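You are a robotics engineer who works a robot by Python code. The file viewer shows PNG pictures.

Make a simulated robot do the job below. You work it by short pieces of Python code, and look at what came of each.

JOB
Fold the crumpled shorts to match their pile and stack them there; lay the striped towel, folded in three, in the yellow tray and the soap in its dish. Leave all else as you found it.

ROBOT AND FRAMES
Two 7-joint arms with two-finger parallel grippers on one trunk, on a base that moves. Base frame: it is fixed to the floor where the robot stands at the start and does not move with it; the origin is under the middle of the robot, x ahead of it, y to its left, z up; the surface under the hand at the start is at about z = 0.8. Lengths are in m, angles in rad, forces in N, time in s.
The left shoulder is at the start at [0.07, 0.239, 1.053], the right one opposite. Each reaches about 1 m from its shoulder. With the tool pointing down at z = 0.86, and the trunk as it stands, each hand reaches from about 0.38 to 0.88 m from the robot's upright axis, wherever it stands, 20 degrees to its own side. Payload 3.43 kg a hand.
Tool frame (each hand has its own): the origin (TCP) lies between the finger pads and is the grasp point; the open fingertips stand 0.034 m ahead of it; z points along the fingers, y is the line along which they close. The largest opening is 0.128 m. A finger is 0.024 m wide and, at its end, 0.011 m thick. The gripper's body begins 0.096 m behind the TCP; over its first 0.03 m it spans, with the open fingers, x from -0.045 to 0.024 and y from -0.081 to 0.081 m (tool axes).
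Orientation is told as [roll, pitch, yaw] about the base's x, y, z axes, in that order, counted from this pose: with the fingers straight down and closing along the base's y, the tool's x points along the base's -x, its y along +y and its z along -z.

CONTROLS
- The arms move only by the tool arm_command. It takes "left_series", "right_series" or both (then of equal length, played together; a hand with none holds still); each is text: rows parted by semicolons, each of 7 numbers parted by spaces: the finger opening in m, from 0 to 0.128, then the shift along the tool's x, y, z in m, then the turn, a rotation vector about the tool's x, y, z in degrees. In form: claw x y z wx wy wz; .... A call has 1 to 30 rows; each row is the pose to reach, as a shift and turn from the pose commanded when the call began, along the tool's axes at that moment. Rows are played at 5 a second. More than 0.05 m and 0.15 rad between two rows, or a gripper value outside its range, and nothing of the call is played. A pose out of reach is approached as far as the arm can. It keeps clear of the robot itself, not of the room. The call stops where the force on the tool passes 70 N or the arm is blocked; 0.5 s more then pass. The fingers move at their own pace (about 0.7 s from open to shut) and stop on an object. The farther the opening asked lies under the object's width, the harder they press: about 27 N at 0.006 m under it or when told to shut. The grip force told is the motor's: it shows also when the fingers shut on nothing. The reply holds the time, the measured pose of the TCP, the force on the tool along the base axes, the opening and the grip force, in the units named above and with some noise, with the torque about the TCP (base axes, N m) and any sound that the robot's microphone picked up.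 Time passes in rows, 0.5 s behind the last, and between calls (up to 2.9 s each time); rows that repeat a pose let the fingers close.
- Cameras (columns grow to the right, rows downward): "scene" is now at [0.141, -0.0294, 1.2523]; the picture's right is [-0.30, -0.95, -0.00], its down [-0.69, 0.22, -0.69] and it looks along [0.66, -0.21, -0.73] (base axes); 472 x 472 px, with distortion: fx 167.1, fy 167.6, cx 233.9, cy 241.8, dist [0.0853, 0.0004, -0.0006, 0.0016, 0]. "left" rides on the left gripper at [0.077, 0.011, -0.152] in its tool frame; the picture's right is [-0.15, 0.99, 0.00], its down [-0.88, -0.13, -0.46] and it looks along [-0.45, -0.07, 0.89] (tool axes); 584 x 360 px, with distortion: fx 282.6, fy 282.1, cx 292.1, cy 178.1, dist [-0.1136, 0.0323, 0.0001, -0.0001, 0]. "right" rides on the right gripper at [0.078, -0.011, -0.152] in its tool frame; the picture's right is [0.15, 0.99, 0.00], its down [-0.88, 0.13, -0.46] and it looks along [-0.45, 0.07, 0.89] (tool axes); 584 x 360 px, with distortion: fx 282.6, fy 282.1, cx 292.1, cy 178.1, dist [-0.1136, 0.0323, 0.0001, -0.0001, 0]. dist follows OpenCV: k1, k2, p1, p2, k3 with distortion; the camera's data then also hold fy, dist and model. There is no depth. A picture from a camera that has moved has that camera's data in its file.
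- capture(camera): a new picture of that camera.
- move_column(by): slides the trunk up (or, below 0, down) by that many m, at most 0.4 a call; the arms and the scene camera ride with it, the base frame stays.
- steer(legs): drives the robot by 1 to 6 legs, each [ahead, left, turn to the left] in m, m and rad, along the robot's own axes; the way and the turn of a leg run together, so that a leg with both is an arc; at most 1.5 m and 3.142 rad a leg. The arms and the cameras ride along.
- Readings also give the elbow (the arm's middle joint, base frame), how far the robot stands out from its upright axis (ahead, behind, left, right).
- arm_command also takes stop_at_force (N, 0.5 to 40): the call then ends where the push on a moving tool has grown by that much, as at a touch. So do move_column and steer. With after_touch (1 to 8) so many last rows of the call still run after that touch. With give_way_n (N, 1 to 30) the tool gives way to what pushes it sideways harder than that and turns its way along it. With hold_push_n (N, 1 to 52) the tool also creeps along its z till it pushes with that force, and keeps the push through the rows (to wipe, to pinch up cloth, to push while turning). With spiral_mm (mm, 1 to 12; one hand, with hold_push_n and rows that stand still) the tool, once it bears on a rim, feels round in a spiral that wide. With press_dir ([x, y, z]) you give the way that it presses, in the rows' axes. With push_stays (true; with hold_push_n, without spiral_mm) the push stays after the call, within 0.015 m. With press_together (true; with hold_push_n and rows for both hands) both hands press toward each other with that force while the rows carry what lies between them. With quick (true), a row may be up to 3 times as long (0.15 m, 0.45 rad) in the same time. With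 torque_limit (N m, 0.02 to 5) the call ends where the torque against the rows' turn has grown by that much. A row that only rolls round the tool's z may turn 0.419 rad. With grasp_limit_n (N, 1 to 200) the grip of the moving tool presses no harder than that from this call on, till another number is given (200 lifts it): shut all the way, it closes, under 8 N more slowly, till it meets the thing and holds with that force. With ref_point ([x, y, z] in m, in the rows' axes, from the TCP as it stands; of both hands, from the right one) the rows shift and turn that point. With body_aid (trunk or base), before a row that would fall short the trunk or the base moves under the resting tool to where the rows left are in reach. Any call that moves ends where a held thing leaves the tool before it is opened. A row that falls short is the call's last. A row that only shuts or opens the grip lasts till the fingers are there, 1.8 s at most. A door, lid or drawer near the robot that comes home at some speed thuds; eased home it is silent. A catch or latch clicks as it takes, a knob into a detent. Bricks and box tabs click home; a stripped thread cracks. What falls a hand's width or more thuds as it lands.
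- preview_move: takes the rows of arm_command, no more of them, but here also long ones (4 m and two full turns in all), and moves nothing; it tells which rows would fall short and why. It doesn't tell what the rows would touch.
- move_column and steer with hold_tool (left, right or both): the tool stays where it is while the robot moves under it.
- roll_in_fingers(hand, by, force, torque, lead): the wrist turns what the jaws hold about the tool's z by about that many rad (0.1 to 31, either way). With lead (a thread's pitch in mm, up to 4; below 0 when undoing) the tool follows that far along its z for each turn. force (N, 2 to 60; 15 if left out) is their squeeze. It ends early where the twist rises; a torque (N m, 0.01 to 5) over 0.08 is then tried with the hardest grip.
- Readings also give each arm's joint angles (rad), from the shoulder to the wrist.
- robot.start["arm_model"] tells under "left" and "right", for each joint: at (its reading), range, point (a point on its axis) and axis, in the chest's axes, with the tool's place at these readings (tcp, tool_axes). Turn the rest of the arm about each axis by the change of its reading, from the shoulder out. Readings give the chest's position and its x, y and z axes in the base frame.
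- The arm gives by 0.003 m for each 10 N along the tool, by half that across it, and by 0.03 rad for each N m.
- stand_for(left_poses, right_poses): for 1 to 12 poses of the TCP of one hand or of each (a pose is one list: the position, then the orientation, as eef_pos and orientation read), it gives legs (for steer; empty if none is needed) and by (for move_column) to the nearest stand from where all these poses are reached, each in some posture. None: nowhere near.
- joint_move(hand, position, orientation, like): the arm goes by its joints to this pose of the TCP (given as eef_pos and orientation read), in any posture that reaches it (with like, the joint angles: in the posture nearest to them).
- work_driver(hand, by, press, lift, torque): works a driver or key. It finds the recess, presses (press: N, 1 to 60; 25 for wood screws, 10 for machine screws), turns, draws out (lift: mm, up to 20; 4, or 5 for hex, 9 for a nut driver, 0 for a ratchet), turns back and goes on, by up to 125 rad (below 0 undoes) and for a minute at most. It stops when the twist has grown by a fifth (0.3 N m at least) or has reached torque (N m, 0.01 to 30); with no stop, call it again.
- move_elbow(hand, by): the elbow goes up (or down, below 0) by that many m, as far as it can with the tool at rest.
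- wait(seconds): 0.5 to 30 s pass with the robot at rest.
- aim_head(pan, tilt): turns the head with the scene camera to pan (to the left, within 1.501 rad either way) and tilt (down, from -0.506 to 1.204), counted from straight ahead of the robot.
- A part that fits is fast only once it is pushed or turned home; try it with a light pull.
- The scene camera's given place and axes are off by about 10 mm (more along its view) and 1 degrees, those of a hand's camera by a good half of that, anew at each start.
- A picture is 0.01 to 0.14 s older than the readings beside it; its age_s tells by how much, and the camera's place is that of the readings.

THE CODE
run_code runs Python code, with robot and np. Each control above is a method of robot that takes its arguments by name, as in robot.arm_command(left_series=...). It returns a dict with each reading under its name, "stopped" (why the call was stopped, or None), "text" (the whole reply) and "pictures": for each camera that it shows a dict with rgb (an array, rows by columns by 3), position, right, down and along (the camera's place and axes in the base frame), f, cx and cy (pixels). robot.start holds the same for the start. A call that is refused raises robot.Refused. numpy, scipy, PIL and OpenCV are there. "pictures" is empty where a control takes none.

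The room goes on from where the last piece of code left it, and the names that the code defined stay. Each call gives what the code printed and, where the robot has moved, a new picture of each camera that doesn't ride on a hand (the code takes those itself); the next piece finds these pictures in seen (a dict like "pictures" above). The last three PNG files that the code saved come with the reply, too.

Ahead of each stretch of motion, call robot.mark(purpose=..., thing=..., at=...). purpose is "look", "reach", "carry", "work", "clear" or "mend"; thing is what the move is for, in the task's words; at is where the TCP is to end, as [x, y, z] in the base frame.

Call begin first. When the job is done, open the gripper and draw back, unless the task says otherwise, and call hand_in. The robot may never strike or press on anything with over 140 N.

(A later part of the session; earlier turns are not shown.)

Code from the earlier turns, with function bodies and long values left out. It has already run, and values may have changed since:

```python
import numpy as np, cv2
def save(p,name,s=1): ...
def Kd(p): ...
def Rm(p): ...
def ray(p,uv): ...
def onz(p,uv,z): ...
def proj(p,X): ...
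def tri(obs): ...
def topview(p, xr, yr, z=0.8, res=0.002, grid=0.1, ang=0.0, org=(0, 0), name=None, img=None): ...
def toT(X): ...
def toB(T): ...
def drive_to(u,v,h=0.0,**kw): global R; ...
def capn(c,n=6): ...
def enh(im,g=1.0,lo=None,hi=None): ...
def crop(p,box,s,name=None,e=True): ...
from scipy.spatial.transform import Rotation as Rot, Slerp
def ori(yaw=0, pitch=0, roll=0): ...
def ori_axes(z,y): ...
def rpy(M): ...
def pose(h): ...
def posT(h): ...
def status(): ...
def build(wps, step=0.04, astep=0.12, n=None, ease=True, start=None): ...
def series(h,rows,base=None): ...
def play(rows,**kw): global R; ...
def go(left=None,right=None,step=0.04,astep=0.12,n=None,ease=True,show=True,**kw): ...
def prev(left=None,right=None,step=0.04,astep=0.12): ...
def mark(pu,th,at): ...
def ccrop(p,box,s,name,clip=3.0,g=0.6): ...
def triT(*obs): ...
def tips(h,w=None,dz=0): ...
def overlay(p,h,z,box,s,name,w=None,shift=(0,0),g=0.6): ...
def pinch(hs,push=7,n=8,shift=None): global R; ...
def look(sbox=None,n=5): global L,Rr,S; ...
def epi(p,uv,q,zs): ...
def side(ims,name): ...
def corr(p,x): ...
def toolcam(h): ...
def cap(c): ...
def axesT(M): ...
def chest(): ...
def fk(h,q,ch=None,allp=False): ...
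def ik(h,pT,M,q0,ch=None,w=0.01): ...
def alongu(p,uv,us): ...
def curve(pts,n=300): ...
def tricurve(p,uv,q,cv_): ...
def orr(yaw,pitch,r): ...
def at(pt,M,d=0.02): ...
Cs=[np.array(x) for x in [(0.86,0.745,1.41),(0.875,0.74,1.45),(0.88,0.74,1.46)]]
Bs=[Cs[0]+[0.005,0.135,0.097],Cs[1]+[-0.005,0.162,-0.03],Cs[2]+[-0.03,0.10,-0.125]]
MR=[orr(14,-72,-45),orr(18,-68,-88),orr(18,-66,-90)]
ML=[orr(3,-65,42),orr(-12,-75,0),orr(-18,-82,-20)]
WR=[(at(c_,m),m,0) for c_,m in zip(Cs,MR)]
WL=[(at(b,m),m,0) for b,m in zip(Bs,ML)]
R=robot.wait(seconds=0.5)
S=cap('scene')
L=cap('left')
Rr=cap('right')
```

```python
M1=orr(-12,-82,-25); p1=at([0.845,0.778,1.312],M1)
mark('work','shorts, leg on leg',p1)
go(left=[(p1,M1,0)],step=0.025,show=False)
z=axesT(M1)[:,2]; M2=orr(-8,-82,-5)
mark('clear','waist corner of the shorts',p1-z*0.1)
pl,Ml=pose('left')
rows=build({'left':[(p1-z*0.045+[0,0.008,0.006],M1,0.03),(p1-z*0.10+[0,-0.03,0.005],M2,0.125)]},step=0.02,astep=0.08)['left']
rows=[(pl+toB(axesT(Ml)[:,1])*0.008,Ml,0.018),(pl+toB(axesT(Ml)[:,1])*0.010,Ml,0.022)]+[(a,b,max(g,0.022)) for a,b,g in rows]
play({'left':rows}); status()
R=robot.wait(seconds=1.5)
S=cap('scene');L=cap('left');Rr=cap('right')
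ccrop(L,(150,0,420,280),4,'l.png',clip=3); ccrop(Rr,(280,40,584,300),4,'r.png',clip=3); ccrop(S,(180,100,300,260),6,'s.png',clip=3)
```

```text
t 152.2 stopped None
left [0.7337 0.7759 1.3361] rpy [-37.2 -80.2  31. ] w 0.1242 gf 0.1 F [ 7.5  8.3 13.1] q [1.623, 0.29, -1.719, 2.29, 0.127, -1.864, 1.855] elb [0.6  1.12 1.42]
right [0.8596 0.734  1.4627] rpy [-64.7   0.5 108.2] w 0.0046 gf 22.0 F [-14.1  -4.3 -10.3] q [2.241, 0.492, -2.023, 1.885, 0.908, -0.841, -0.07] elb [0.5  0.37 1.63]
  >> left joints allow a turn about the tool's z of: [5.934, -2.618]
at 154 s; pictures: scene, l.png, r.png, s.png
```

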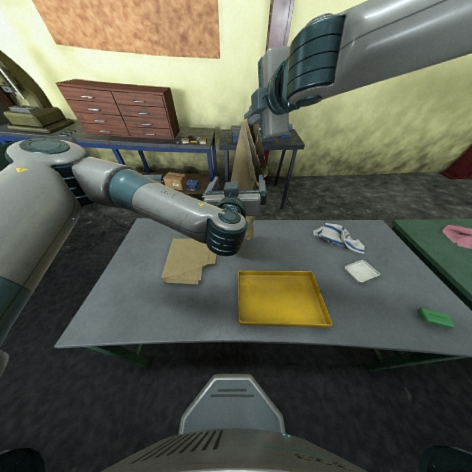

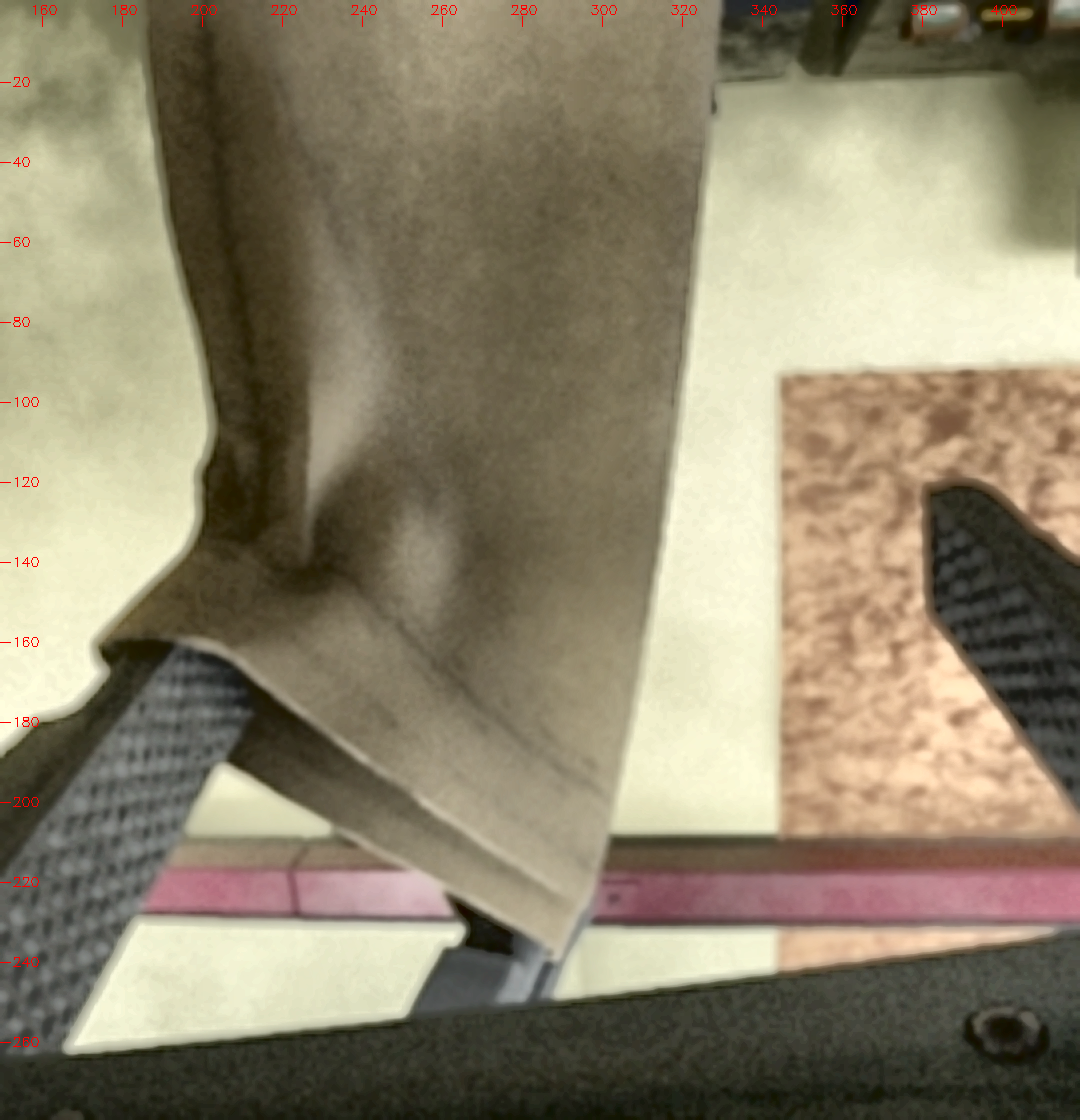

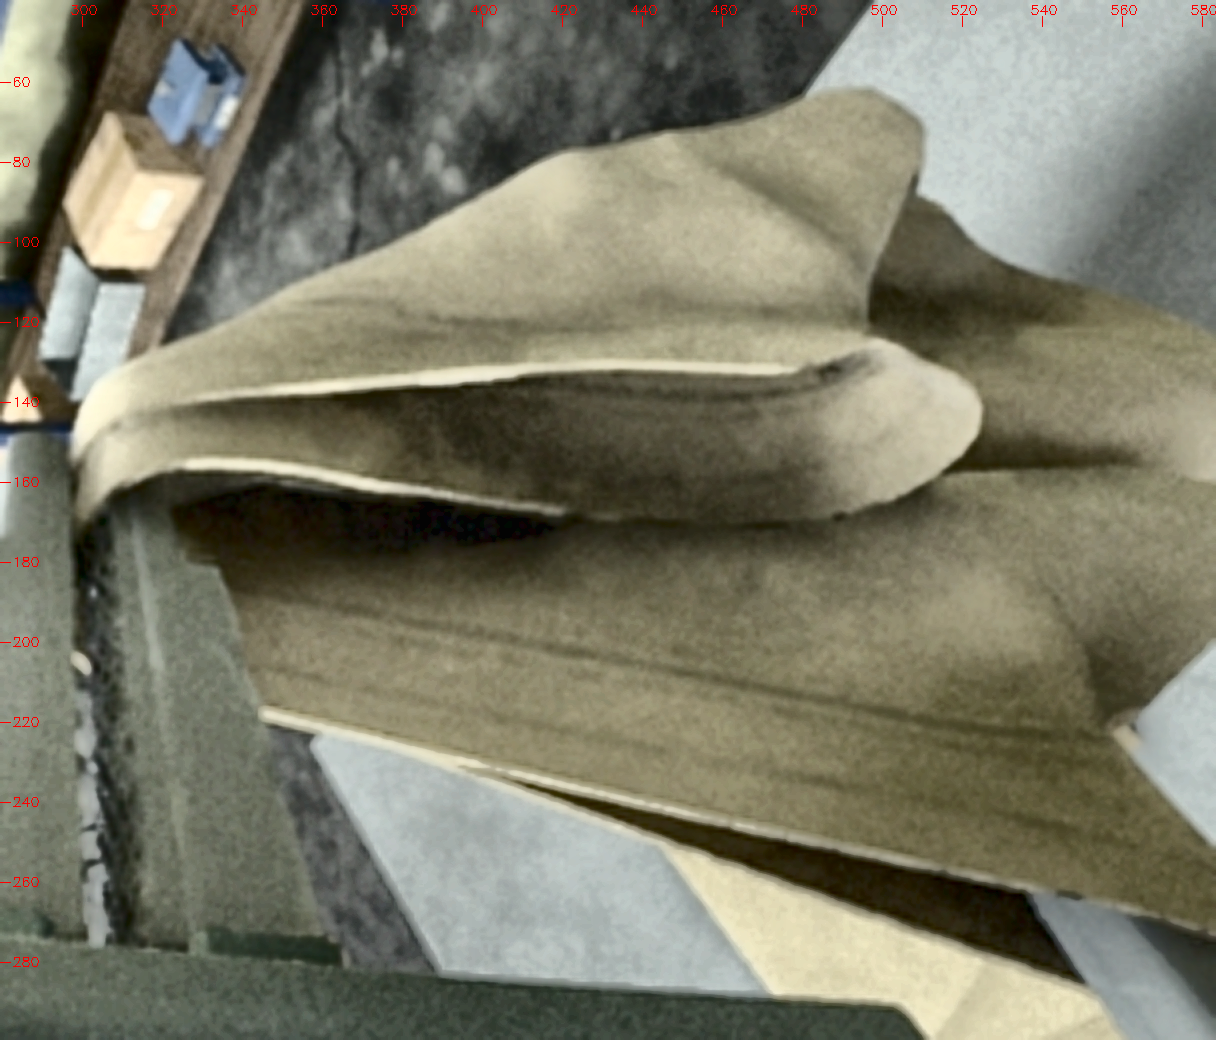

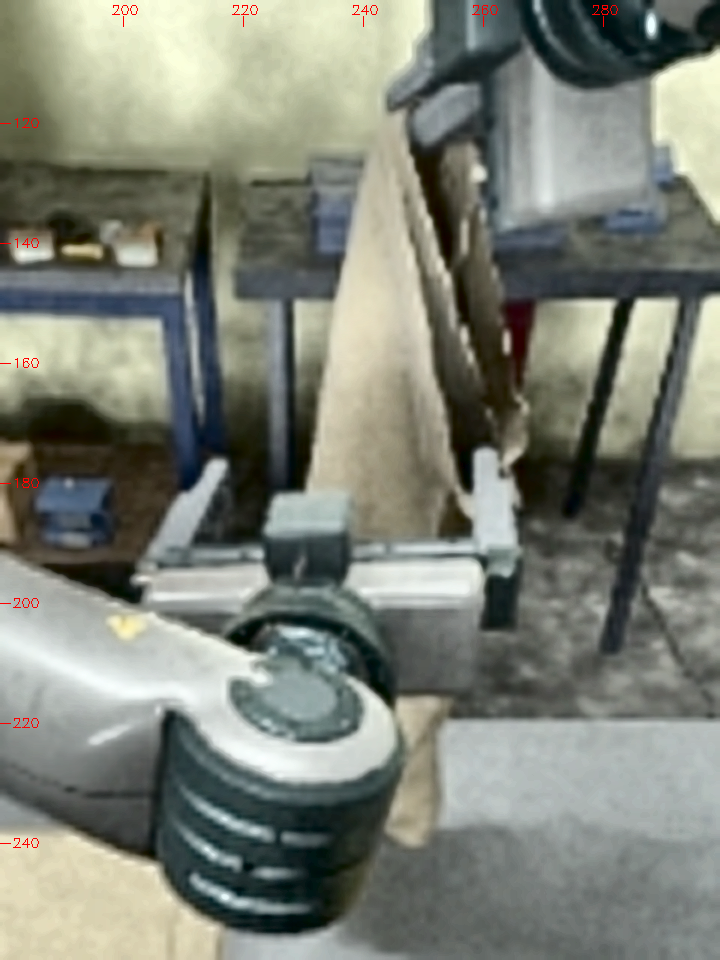

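```python
mark('mend','waist corner of the shorts',[0.79,0.815,1.342])
go(left=[([0.765,0.79,1.347],None,0.124),([0.79,0.815,1.342],None,0.124)],step=0.02)
S=cap('scene');L=cap('left');Rr=cap('right')
ccrop(L,(100,0,370,280),4,'l.png',clip=3); ccrop(Rr,(280,40,584,300),4,'r.png',clip=3); ccrop(S,(180,100,300,260),6,'s.png',clip=3)
```

```text
t 156.5 stopped None
left [0.7875 0.8092 1.338 ] rpy [-29.3 -80.3  21.4] w 0.1249 gf 0.1 F [-4.7  2.9  3.5] q [1.635, 0.424, -1.731, 2.21, 0.12, -1.618, 1.805] elb [0.59 1.18 1.42]
right [0.8634 0.7354 1.4678] rpy [-65.7   0.2 107.7] w 0.0032 gf 18.0 F [-2.  -0.9  0. ] q [2.232, 0.49, -2.016, 1.88, 0.88, -0.848, -0.049] elb [0.5  0.37 1.63]
  >> left joints allow a turn about the tool's z of: [5.76, -2.618]
at 157 s; pictures: scene, l.png, r.png, s.png
```

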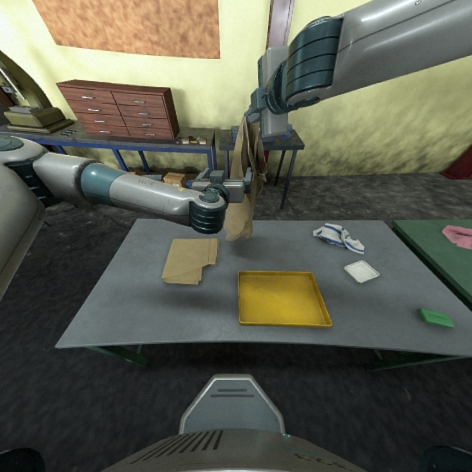

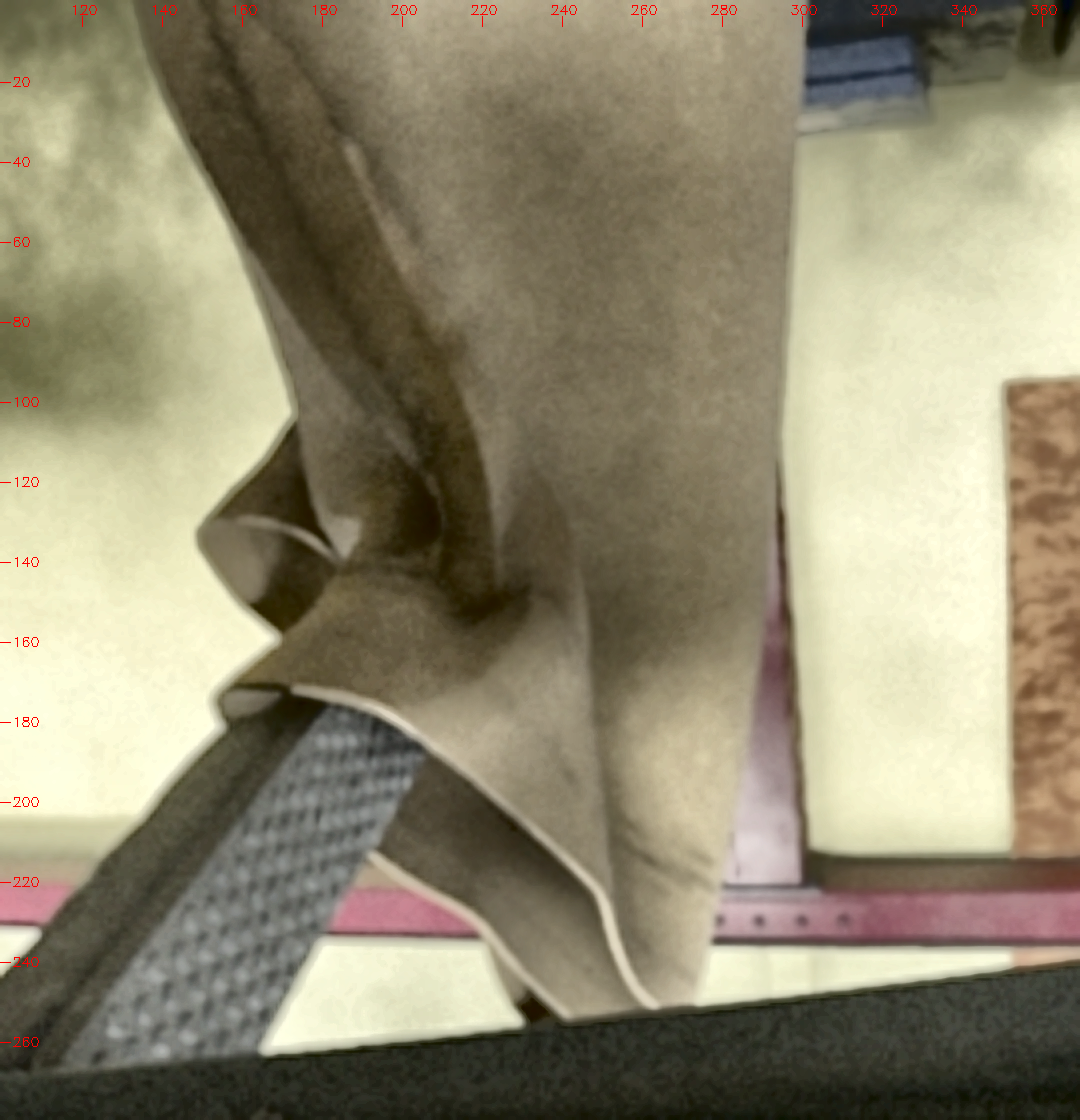

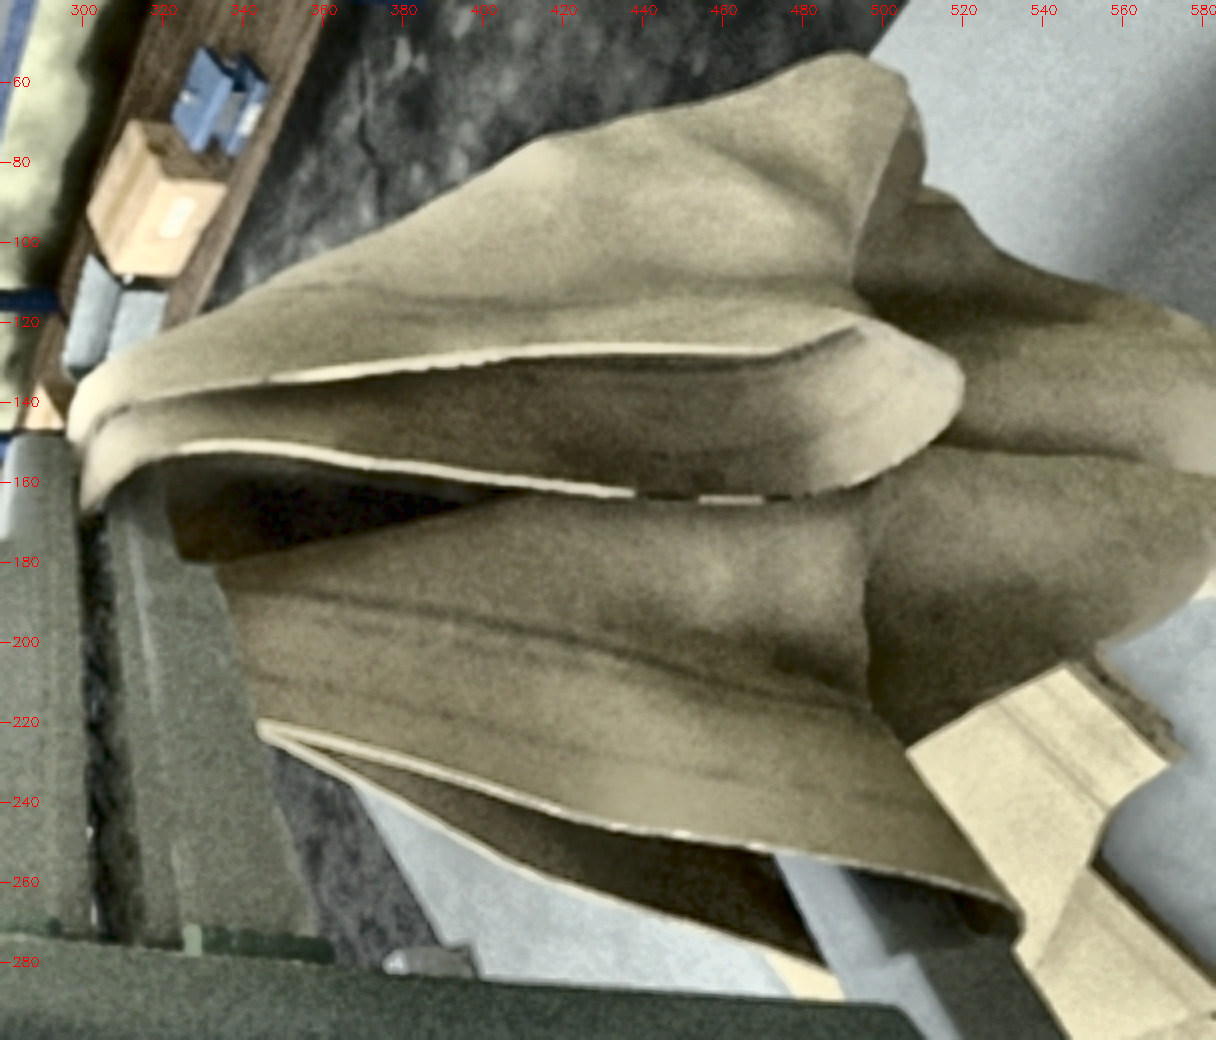

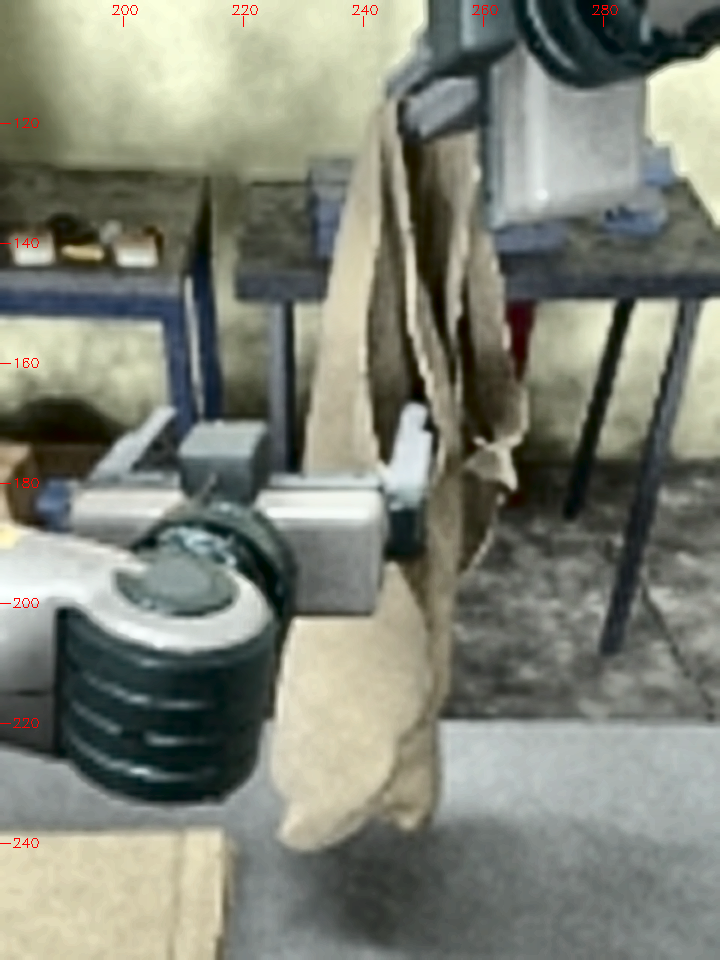

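```python
p0=posT('left')
mark('clear','waist corner of the shorts',p0+[-0.045,0,0.04])
go(left=[(p0+[0.0,0.004,0.032],None,0.124),(p0+[-0.03,0.004,0.048],None,0.124)],step=0.015,stop_at_force=6)
S=cap('scene');L=cap('left');Rr=cap('right')
ccrop(L,(100,0,370,280),4,'l.png',clip=3); ccrop(Rr,(280,40,584,300),4,'r.png',clip=3); ccrop(S,(180,100,300,260),6,'s.png',clip=3)
```

```text
t 160.3 stopped None
left [0.757  0.8133 1.3862] rpy [-29.2 -80.3  21.3] w 0.1249 gf 0.1 F [-4.5  2.9  2.9] q [1.717, 0.429, -1.665, 2.3, 0.237, -1.7, 1.787] elb [0.59 1.18 1.46]
right [0.8634 0.7354 1.4678] rpy [-65.7   0.2 107.7] w 0.0032 gf 18.2 F [-2.5 -0.2 -0.1] q [2.231, 0.49, -2.016, 1.88, 0.878, -0.848, -0.047] elb [0.5  0.37 1.63]
  >> left joints allow a turn about the tool's z of: [5.76, -2.793]
at 161 s; pictures: scene, l.png, r.png, s.png
```

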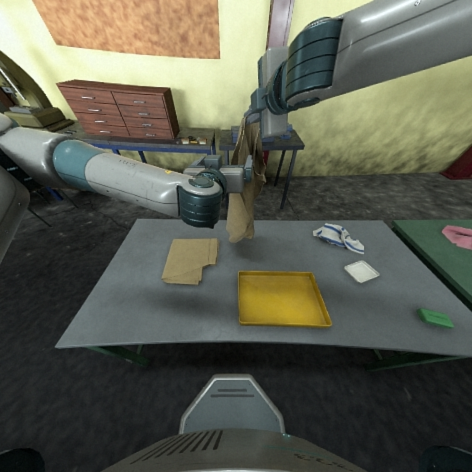

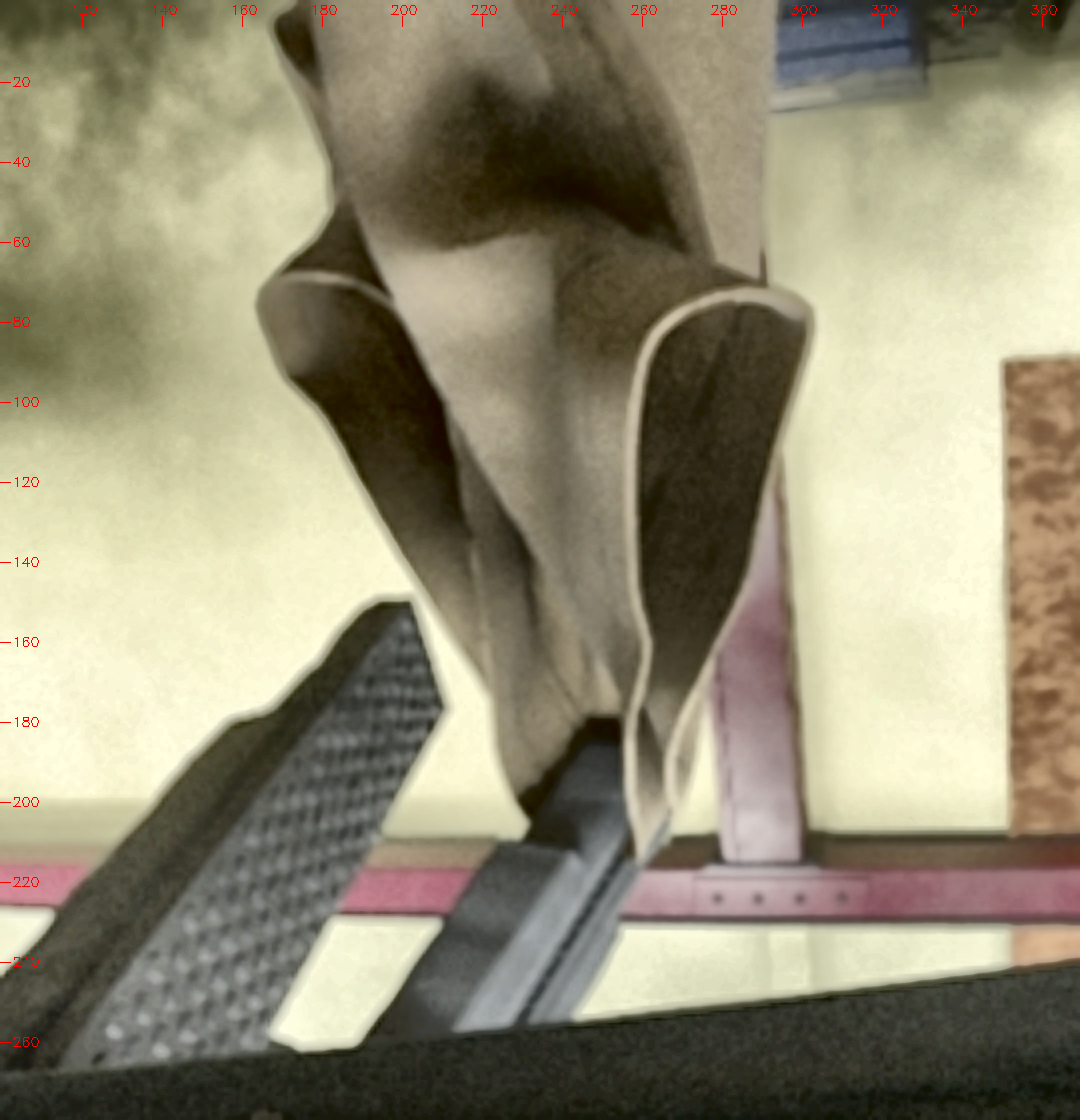

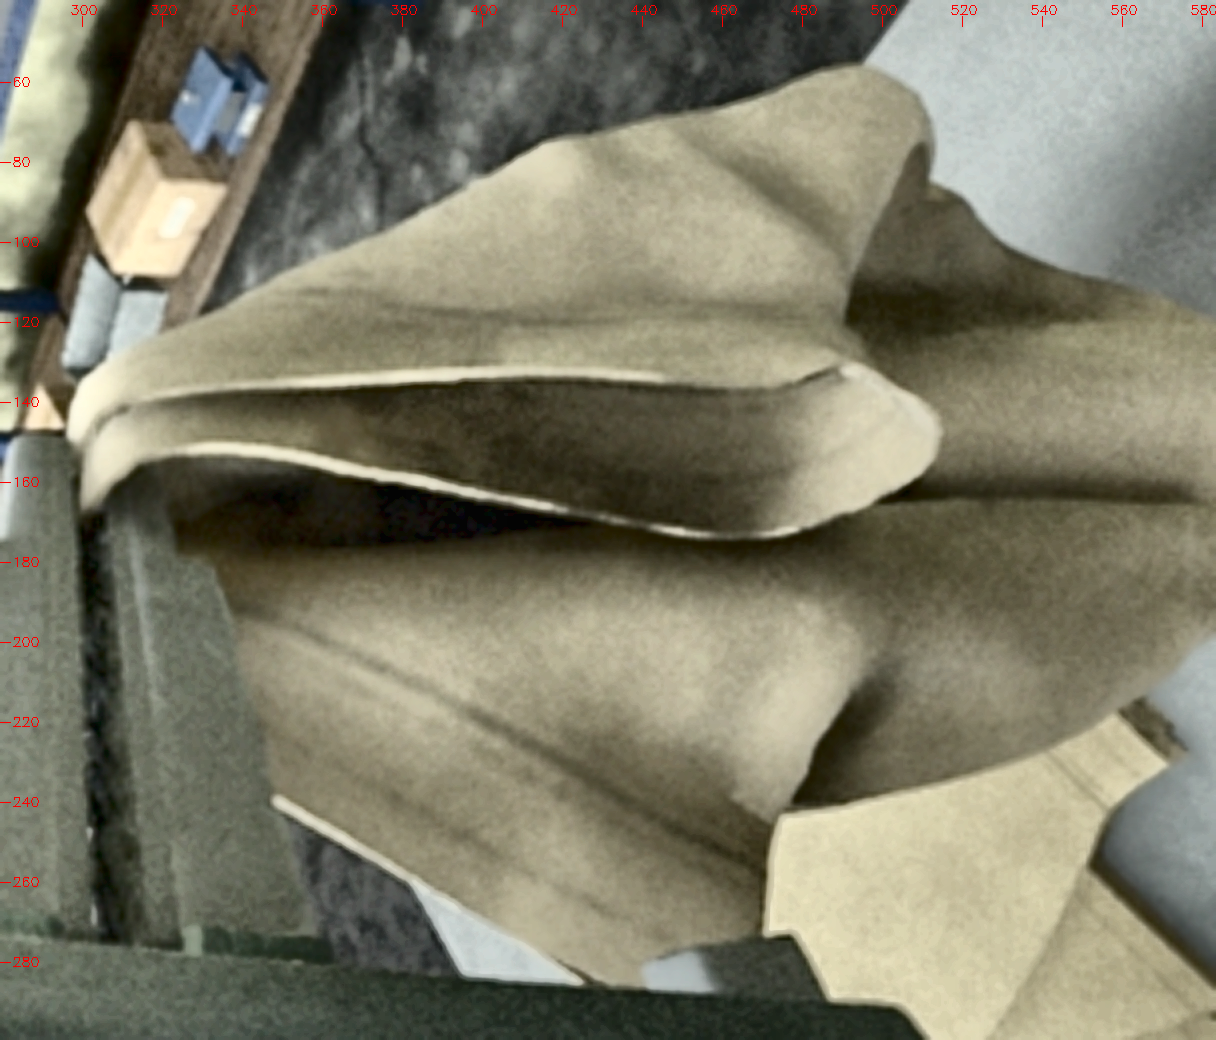

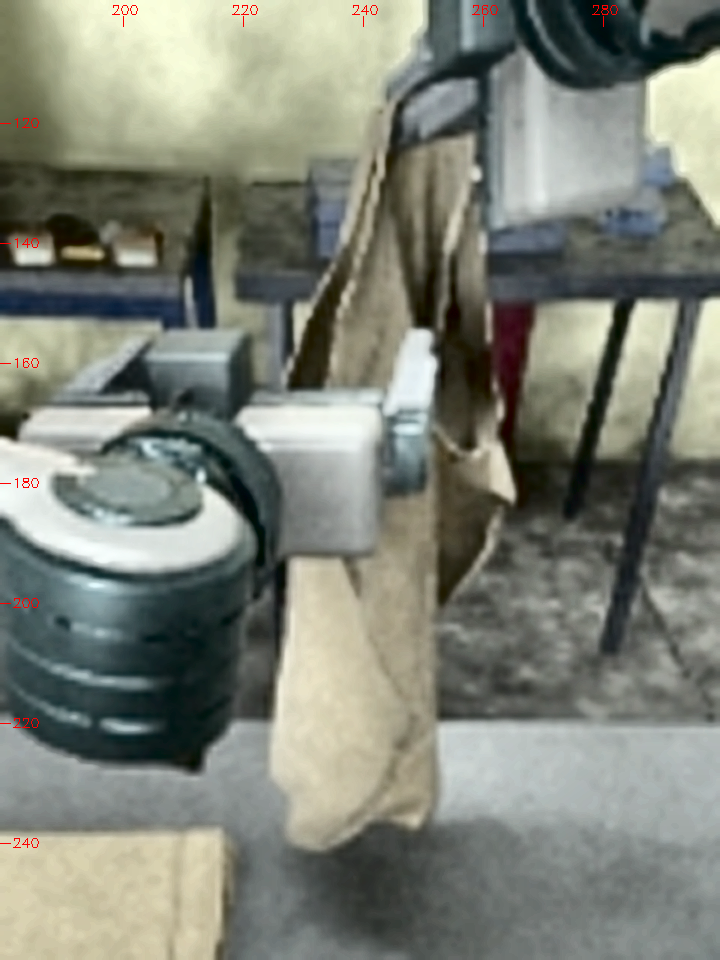

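```python
S=cap('scene');L=cap('left');Rr=cap('right')
ccrop(L,(140,0,330,230),5,'l.png',clip=3); ccrop(Rr,(380,100,584,300),5,'r.png',clip=3)
eAo=curve([(330,138),(380,135),(420,134),(470,136),(490,131),(505,138),(514,150)])
eAi=curve([(330,152),(380,160),(420,167),(460,173),(490,168),(510,156)])
for uv in [(166,72),(170,92),(185,115),(205,148)]: print('A outer',uv,tricurve(L,uv,Rr,eAo))
for uv in [(180,68),(195,75),(206,93),(214,120)]: print('A inner',uv,tricurve(L,uv,Rr,eAi))
eBi=curve([(348,240),(380,258),(425,285),(440,296)])
for uv in [(258,180),(260,155),(258,120),(258,100)]: print('B inner',uv,tricurve(L,uv,Rr,eBi))
print('lobe',triT((L,(200,62)),(Rr,(497,200))),triT((L,(236,58)),(Rr,(476,243))))
```

```text
A outer (166, 72) (array([0.8418, 0.6897, 1.3173]), array([0., 0.]), array([[512., 148.]]))
A outer (170, 92) (array([0.8515, 0.6842, 1.335 ]), array([0., 0.]), array([[495., 133.]]))
A outer (185, 115) (array([0.8582, 0.692 , 1.3581]), array([0.0001, 0.0001]), array([[462., 136.]]))
A outer (205, 148) (array([0.8713, 0.7013, 1.3951]), array([0.0001, 0.0001]), array([[408., 134.]]))
A inner (180, 68) (array([0.8417, 0.7042, 1.3153]), array([0., 0.]), array([[500., 162.]]))
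A inner (195, 75) (array([0.8458, 0.7155, 1.3224]), array([0.0001, 0.0001]), array([[481., 169.]]))
A inner (206, 93) (array([0.8497, 0.7218, 1.3388]), array([0., 0.]), array([[461., 173.]]))
A inner (214, 120) (array([0.8572, 0.7226, 1.3648]), array([0.0001, 0.0001]), array([[433., 169.]]))
B inner (258, 180) (array([0.8218, 0.7711, 1.4138]), array([0., 0.]), array([[378., 257.]]))
B inner (260, 155) (array([0.8036, 0.7806, 1.387 ]), array([0., 0.]), array([[412., 277.]]))
B inner (258, 120) (array([0.7854, 0.7892, 1.3599]), array([0.0028, 0.0028]), array([[443., 295.]]))
B inner (258, 100) (array([0.7856, 0.7935, 1.3496]), array([0.0068, 0.0068]), array([[448., 293.]]))
lobe (array([0.8246, 0.7304, 1.3129]), array([0.0019, 0.0019])) (array([0.8091, 0.7677, 1.3149]), array([0.0006, 0.0006]))
at 164 s; pictures: l.png, r.png
```

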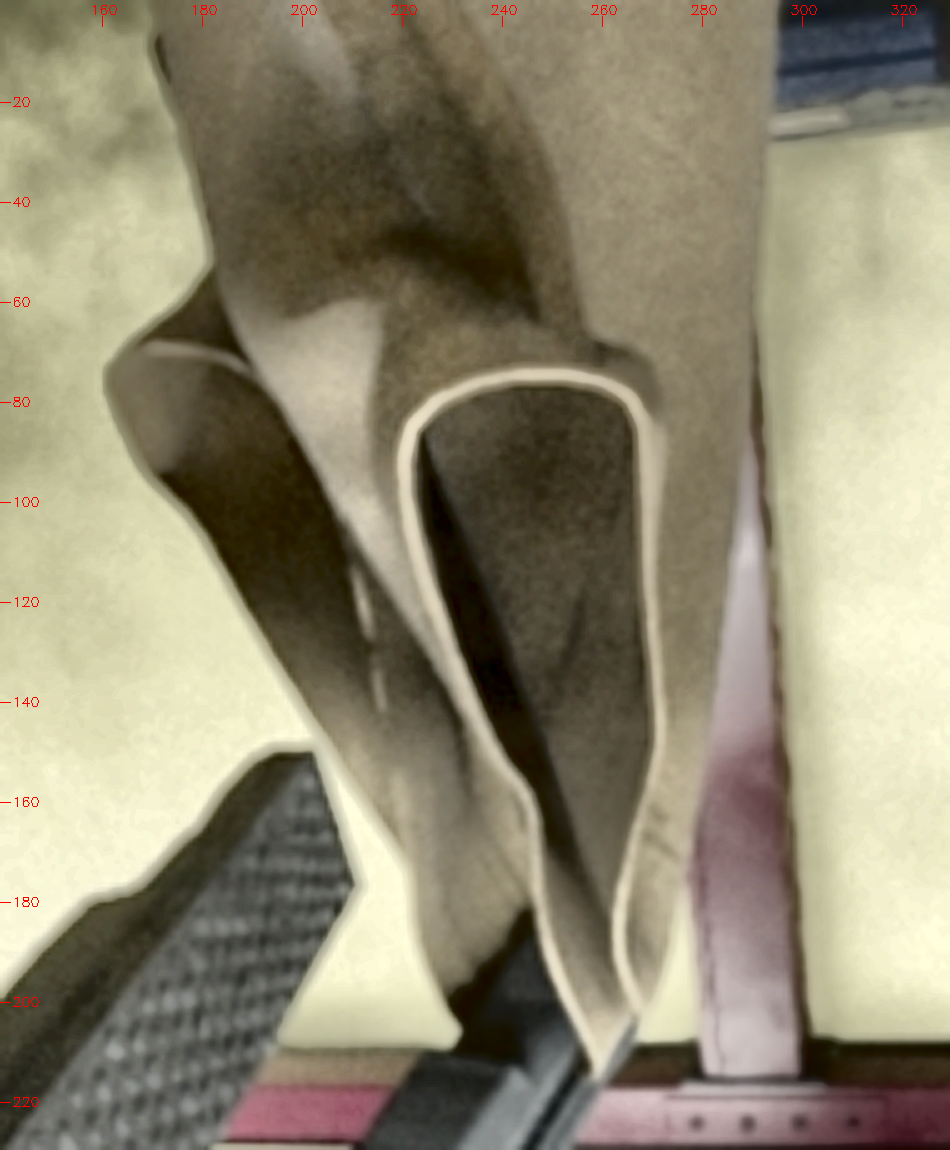

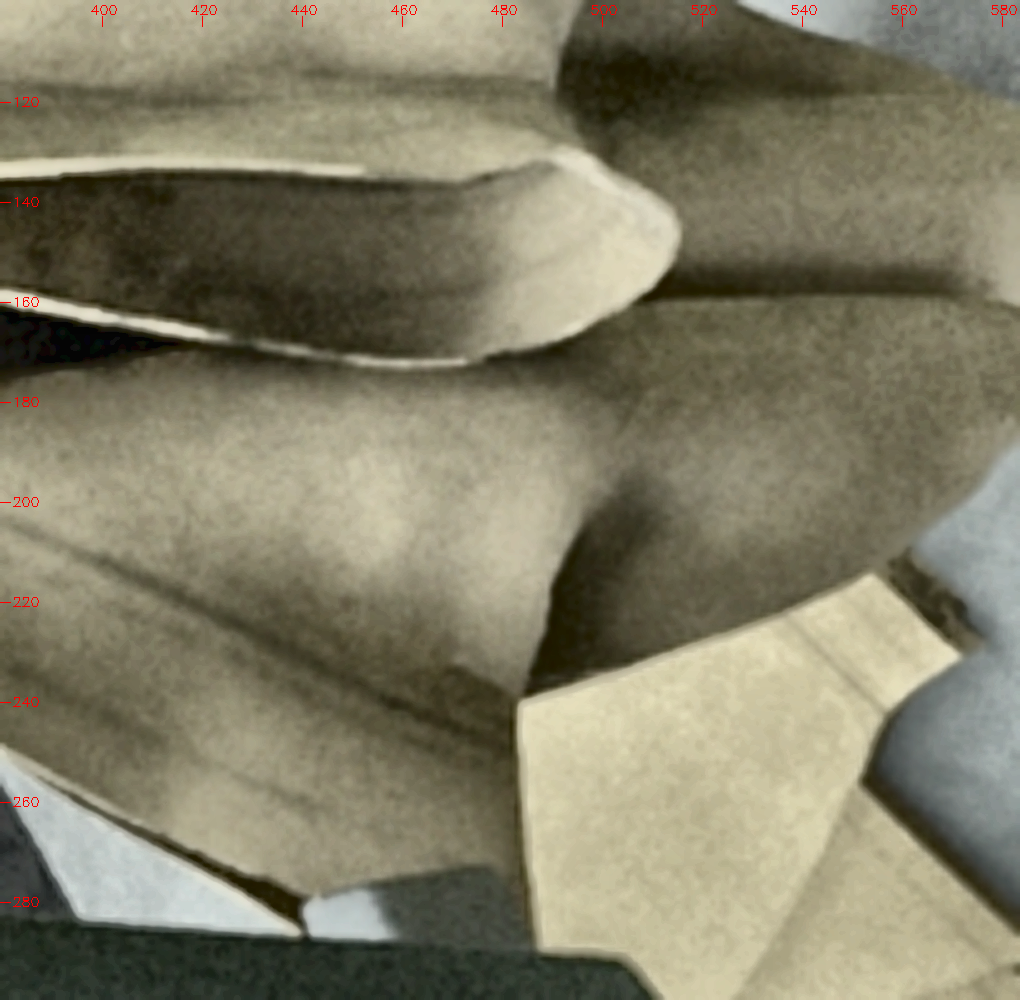

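```python
MRn=orr(-12,-64,-90); Cn=np.array([0.91,0.79,1.46])
MLn=orr(0,-80,0)
WR=[(at(Cn,MRn),MRn,0)]; WL=[([0.745,0.805,1.35],MLn,0.112)]
prev(left=WL,right=WR,step=0.02,astep=0.06)
prev(left=[([0.745,0.805,1.35],MLn,0.112),([0.85,0.80,1.335],MLn,0.11)],right=WR+WR)
```

```text
rows 10 every row is in reach
rows 8 every row is in reach
at 167 s; pictures: scene
```

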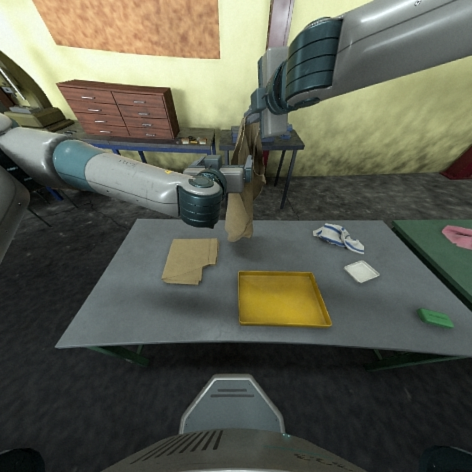

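```python
WL=[([0.76,0.825,1.35],MLn,0.112)]
mark('reach','both waist corners of the shorts',[0.85,0.825,1.335])
go(left=WL,right=WR,step=0.015,astep=0.045)
R=robot.wait(seconds=5)
LL=[];RR=[]
for i in range(8): LL.append(cap('left')); RR.append(cap('right'))
L=LL[-1];Rr=RR[-1];S=cap('scene')
side([crop(q,(200,60,390,220),1.7) for q in LL[::2]],'c.png')
ccrop(L,(170,30,420,260),4.5,'l.png',clip=3); ccrop(Rr,(320,60,584,320),4,'r.png',clip=3)
```

```text
t 171.1 stopped None
left [0.7605 0.8241 1.3494] rpy [  0.8 -80.4  -0.8] w 0.112 gf 0.1 F [-4.7  2.9  3.2] q [1.681, 0.361, -1.728, 2.262, 0.223, -1.859, 1.782] elb [0.6  1.15 1.44]
right [0.8917 0.7926 1.4691] rpy [-64.1  -0.1  78.2] w 0.0032 gf 17.7 F [-1.9  0.3  0. ] q [2.215, 0.098, -2.011, 1.555, 1.077, -1.312, 0.195] elb [0.54 0.54 1.65]
  >> left joints allow a turn about the tool's z of: [5.76, -2.618]
  >> right joints allow a turn about the tool's z of: [3.84, -3.316]
at 178 s; pictures: scene, c.png, l.png, r.png
```

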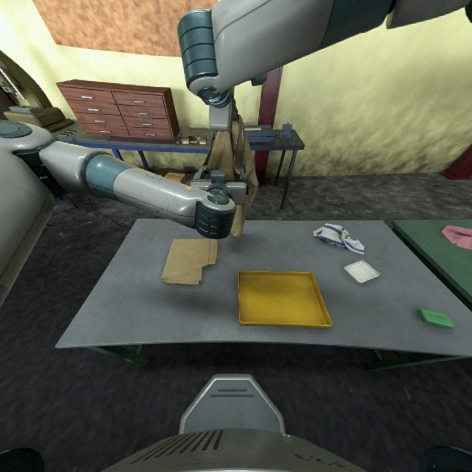

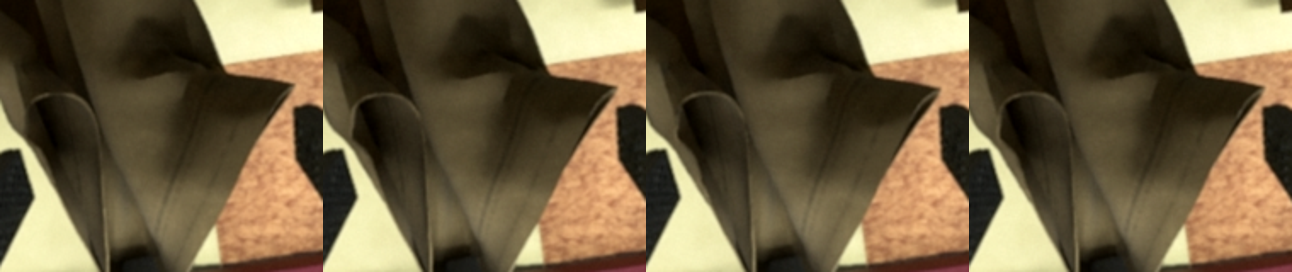

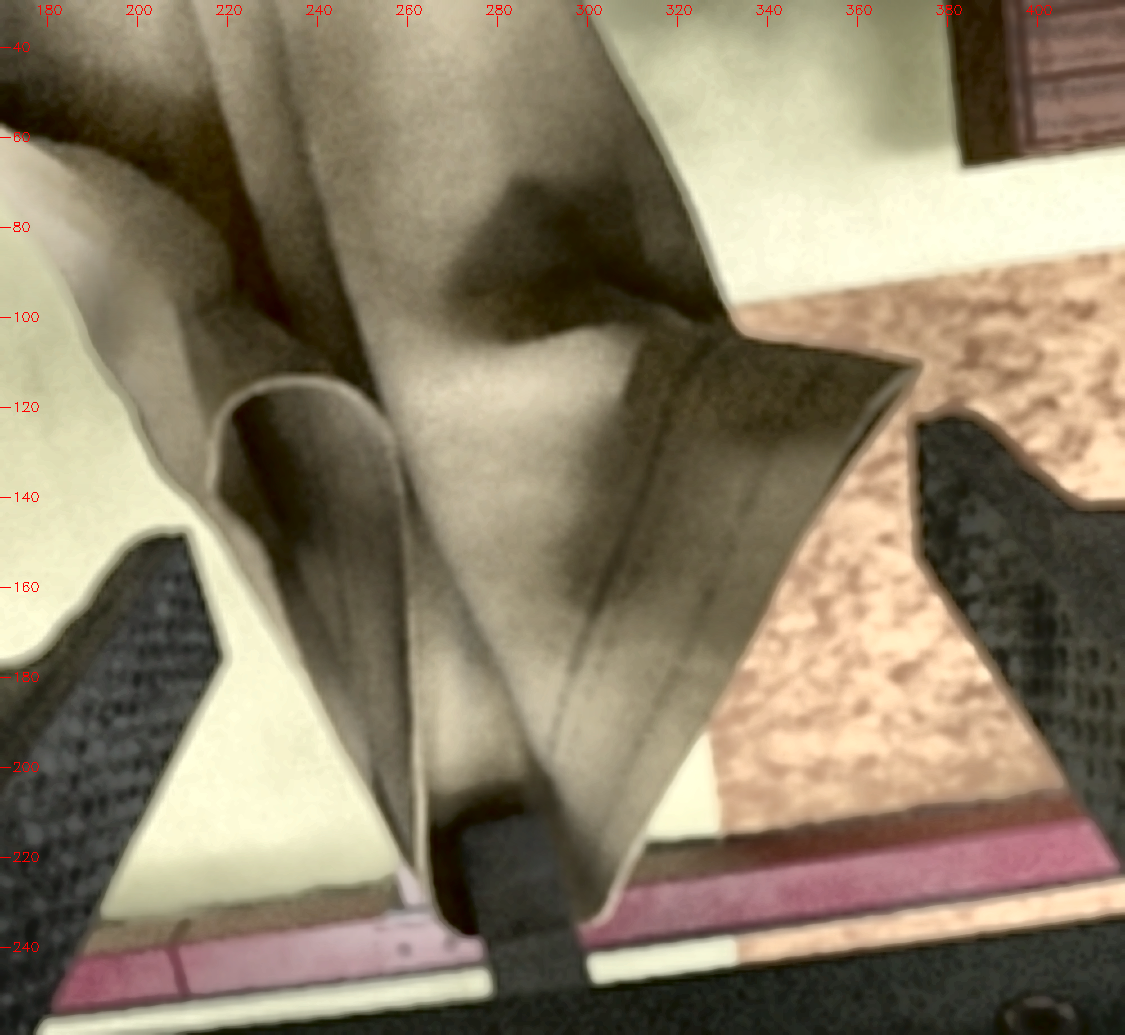

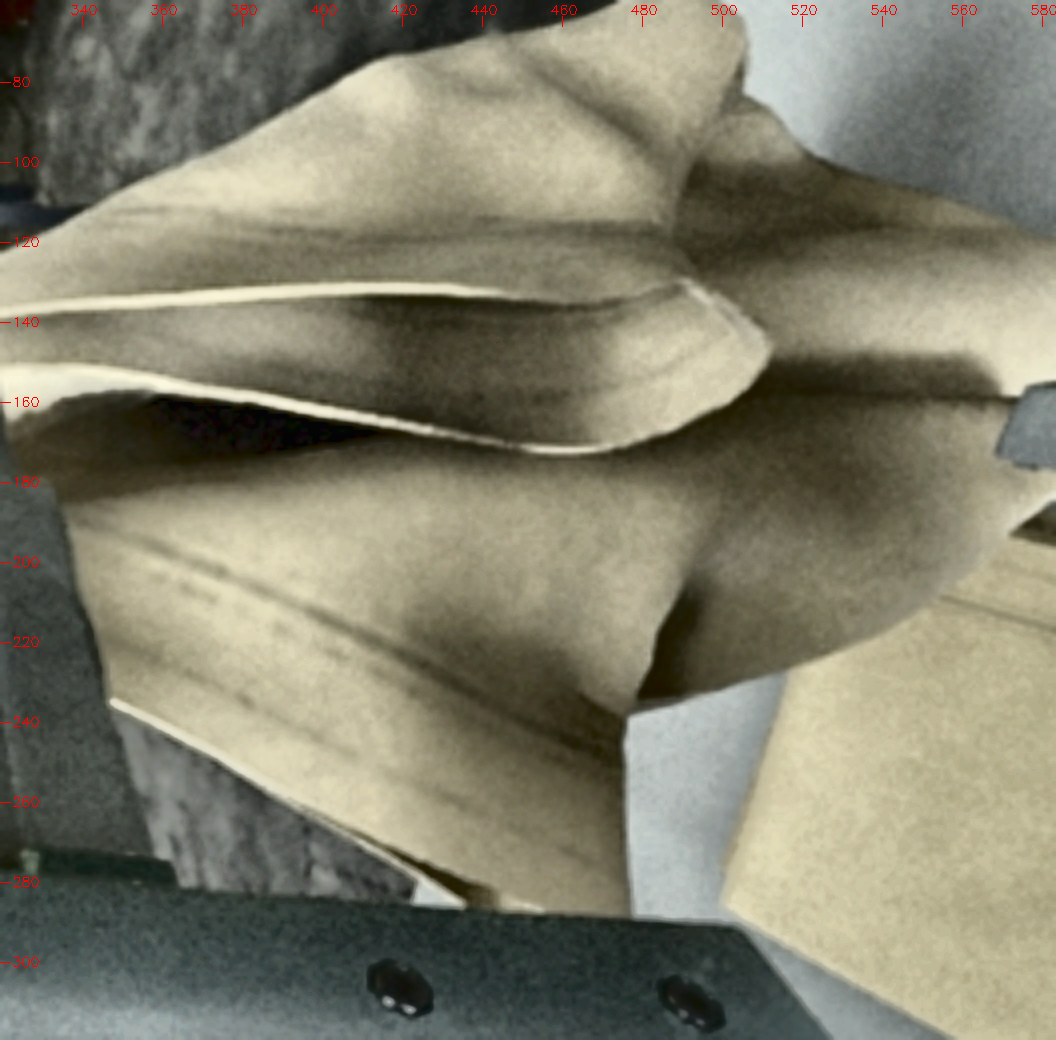

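```python
X1,_=tri([(L,(328,104)),(Rr,(476,250))]); print('B line end',toT(X1),_)
d=ray(L,(372,111))[0]
for t in np.arange(0.19,0.29,0.01):
    X=L['position']+d*t; print(round(t,2),toT(X).round(3),round(np.linalg.norm(X-X1),3),proj(Rr,X)[0].round(0),proj(S,X)[0].round(0))
eAo=curve([(330,137),(380,133),(420,131),(470,136),(490,129),(502,137),(512,148)])
eAi=curve([(330,151),(380,160),(420,167),(460,172),(490,165),(510,153)])
for uv in [(217,135),(224,119),(230,160)]: print('A outer',uv,tricurve(L,uv,Rr,eAo))
for uv in [(240,114),(255,121),(259,140),(260,165)]: print('A inner',uv,tricurve(L,uv,Rr,eAi))
ccrop(S,(180,100,300,260),6,'s.png',clip=3)
```

```text
B line end [0.8531 0.8559 1.3191] [0.0016 0.0016]
0.19 [0.785 0.879 1.323] 0.072 [559. 330.] [206. 176.]
0.2 [0.794 0.881 1.324] 0.064 [541. 324.] [206. 174.]
0.21 [0.804 0.883 1.325] 0.057 [524. 318.] [206. 172.]
0.22 [0.814 0.886 1.327] 0.05 [509. 312.] [205. 170.]
0.23 [0.823 0.888 1.328] 0.045 [494. 307.] [205. 169.]
0.24 [0.833 0.89  1.329] 0.041 [481. 303.] [204. 167.]
0.25 [0.843 0.893 1.33 ] 0.04 [469. 299.] [204. 165.]
0.26 [0.852 0.895 1.331] 0.041 [457. 294.] [203. 163.]
0.27 [0.862 0.897 1.332] 0.044 [446. 291.] [203. 162.]
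0.28 [0.872 0.899 1.333] 0.049 [436. 287.] [203. 160.]
A outer (217, 135) (array([0.8581, 0.7533, 1.3327]), array([0., 0.]), array([[490., 129.]]))
A outer (224, 119) (array([0.8732, 0.7588, 1.3203]), array([0., 0.]), array([[478., 133.]]))
A outer (230, 160) (array([0.864 , 0.7586, 1.3592]), array([0., 0.]), array([[460., 135.]]))
A inner (240, 114) (array([0.8566, 0.7788, 1.3171]), array([0.0001, 0.0001]), array([[495., 162.]]))
A inner (255, 121) (array([0.8713, 0.7885, 1.3266]), array([0., 0.]), array([[468., 170.]]))
A inner (259, 140) (array([0.8743, 0.7885, 1.3458]), array([0., 0.]), array([[451., 171.]]))
A inner (260, 165) (array([0.8752, 0.7847, 1.3712]), array([0., 0.]), array([[430., 168.]]))
at 178 s; pictures: s.png
```

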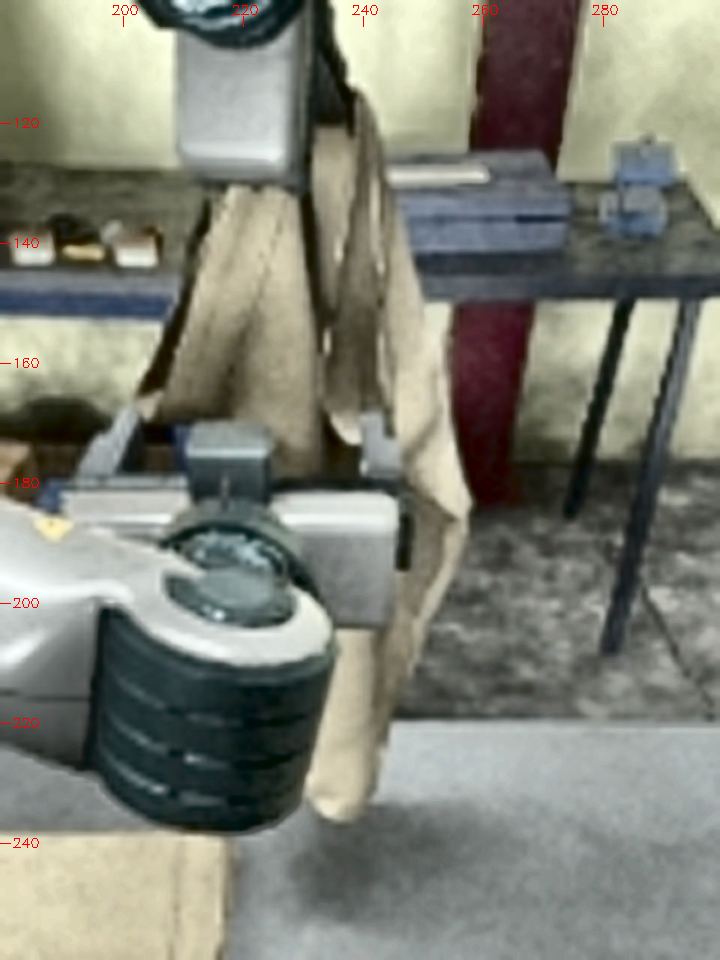

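```python
def fing(pt,M,w,sg): # TCP so that fingertip (sg=+1: tool +y finger) centre is at pt
    A=axesT(M); return np.array(pt,float)-A[:,2]*0.034-A[:,1]*sg*(w/2+0.0055)
def ftip(h,sg):
    p,M=pose(h); A=axesT(M); return toT(p)+A[:,2]*0.034+A[:,1]*sg*(R[h+'_gripper_width']/2+0.0055)
Ma=orr(-28,-76,0); Mb=orr(-55,-73,0); Bm=np.array([0.845,0.885,1.352])
mark('reach','both waist corners of the shorts',fing(Bm,Mb,0.085,1))
go(left=[(fing([0.802,0.915,1.356],Ma,0.1,1),Ma,0.1),(fing(Bm-axesT(Mb)[:,2]*0.035,Mb,0.085,1),Mb,0.085)],step=0.025,astep=0.1)
L=cap('left');Rr=cap('right');S=cap('scene')
ccrop(L,(220,30,420,260),4.5,'l.png',clip=3); ccrop(S,(170,100,290,230),7,'s.png',clip=3)
```

```text
t 181.4 stopped None
left [0.7673 0.9123 1.3727] rpy [ -0.1 -72.8 -54.8] w 0.084 gf 0.1 F [-3.6  1.2  3.1] q [2.107, 0.932, -2.159, 2.073, 0.672, -0.07, 1.124] elb [0.43 1.36 1.53]
right [0.8916 0.7937 1.4692] rpy [-64.1   0.   78.2] w 0.0032 gf 17.2 F [-1.7 -0.2 -0.1] q [2.215, 0.099, -2.011, 1.555, 1.077, -1.311, 0.195] elb [0.54 0.54 1.65]
  >> left joints allow a turn about the tool's z of: [6.283, -2.618]
at 182 s; pictures: scene, l.png, s.png
```

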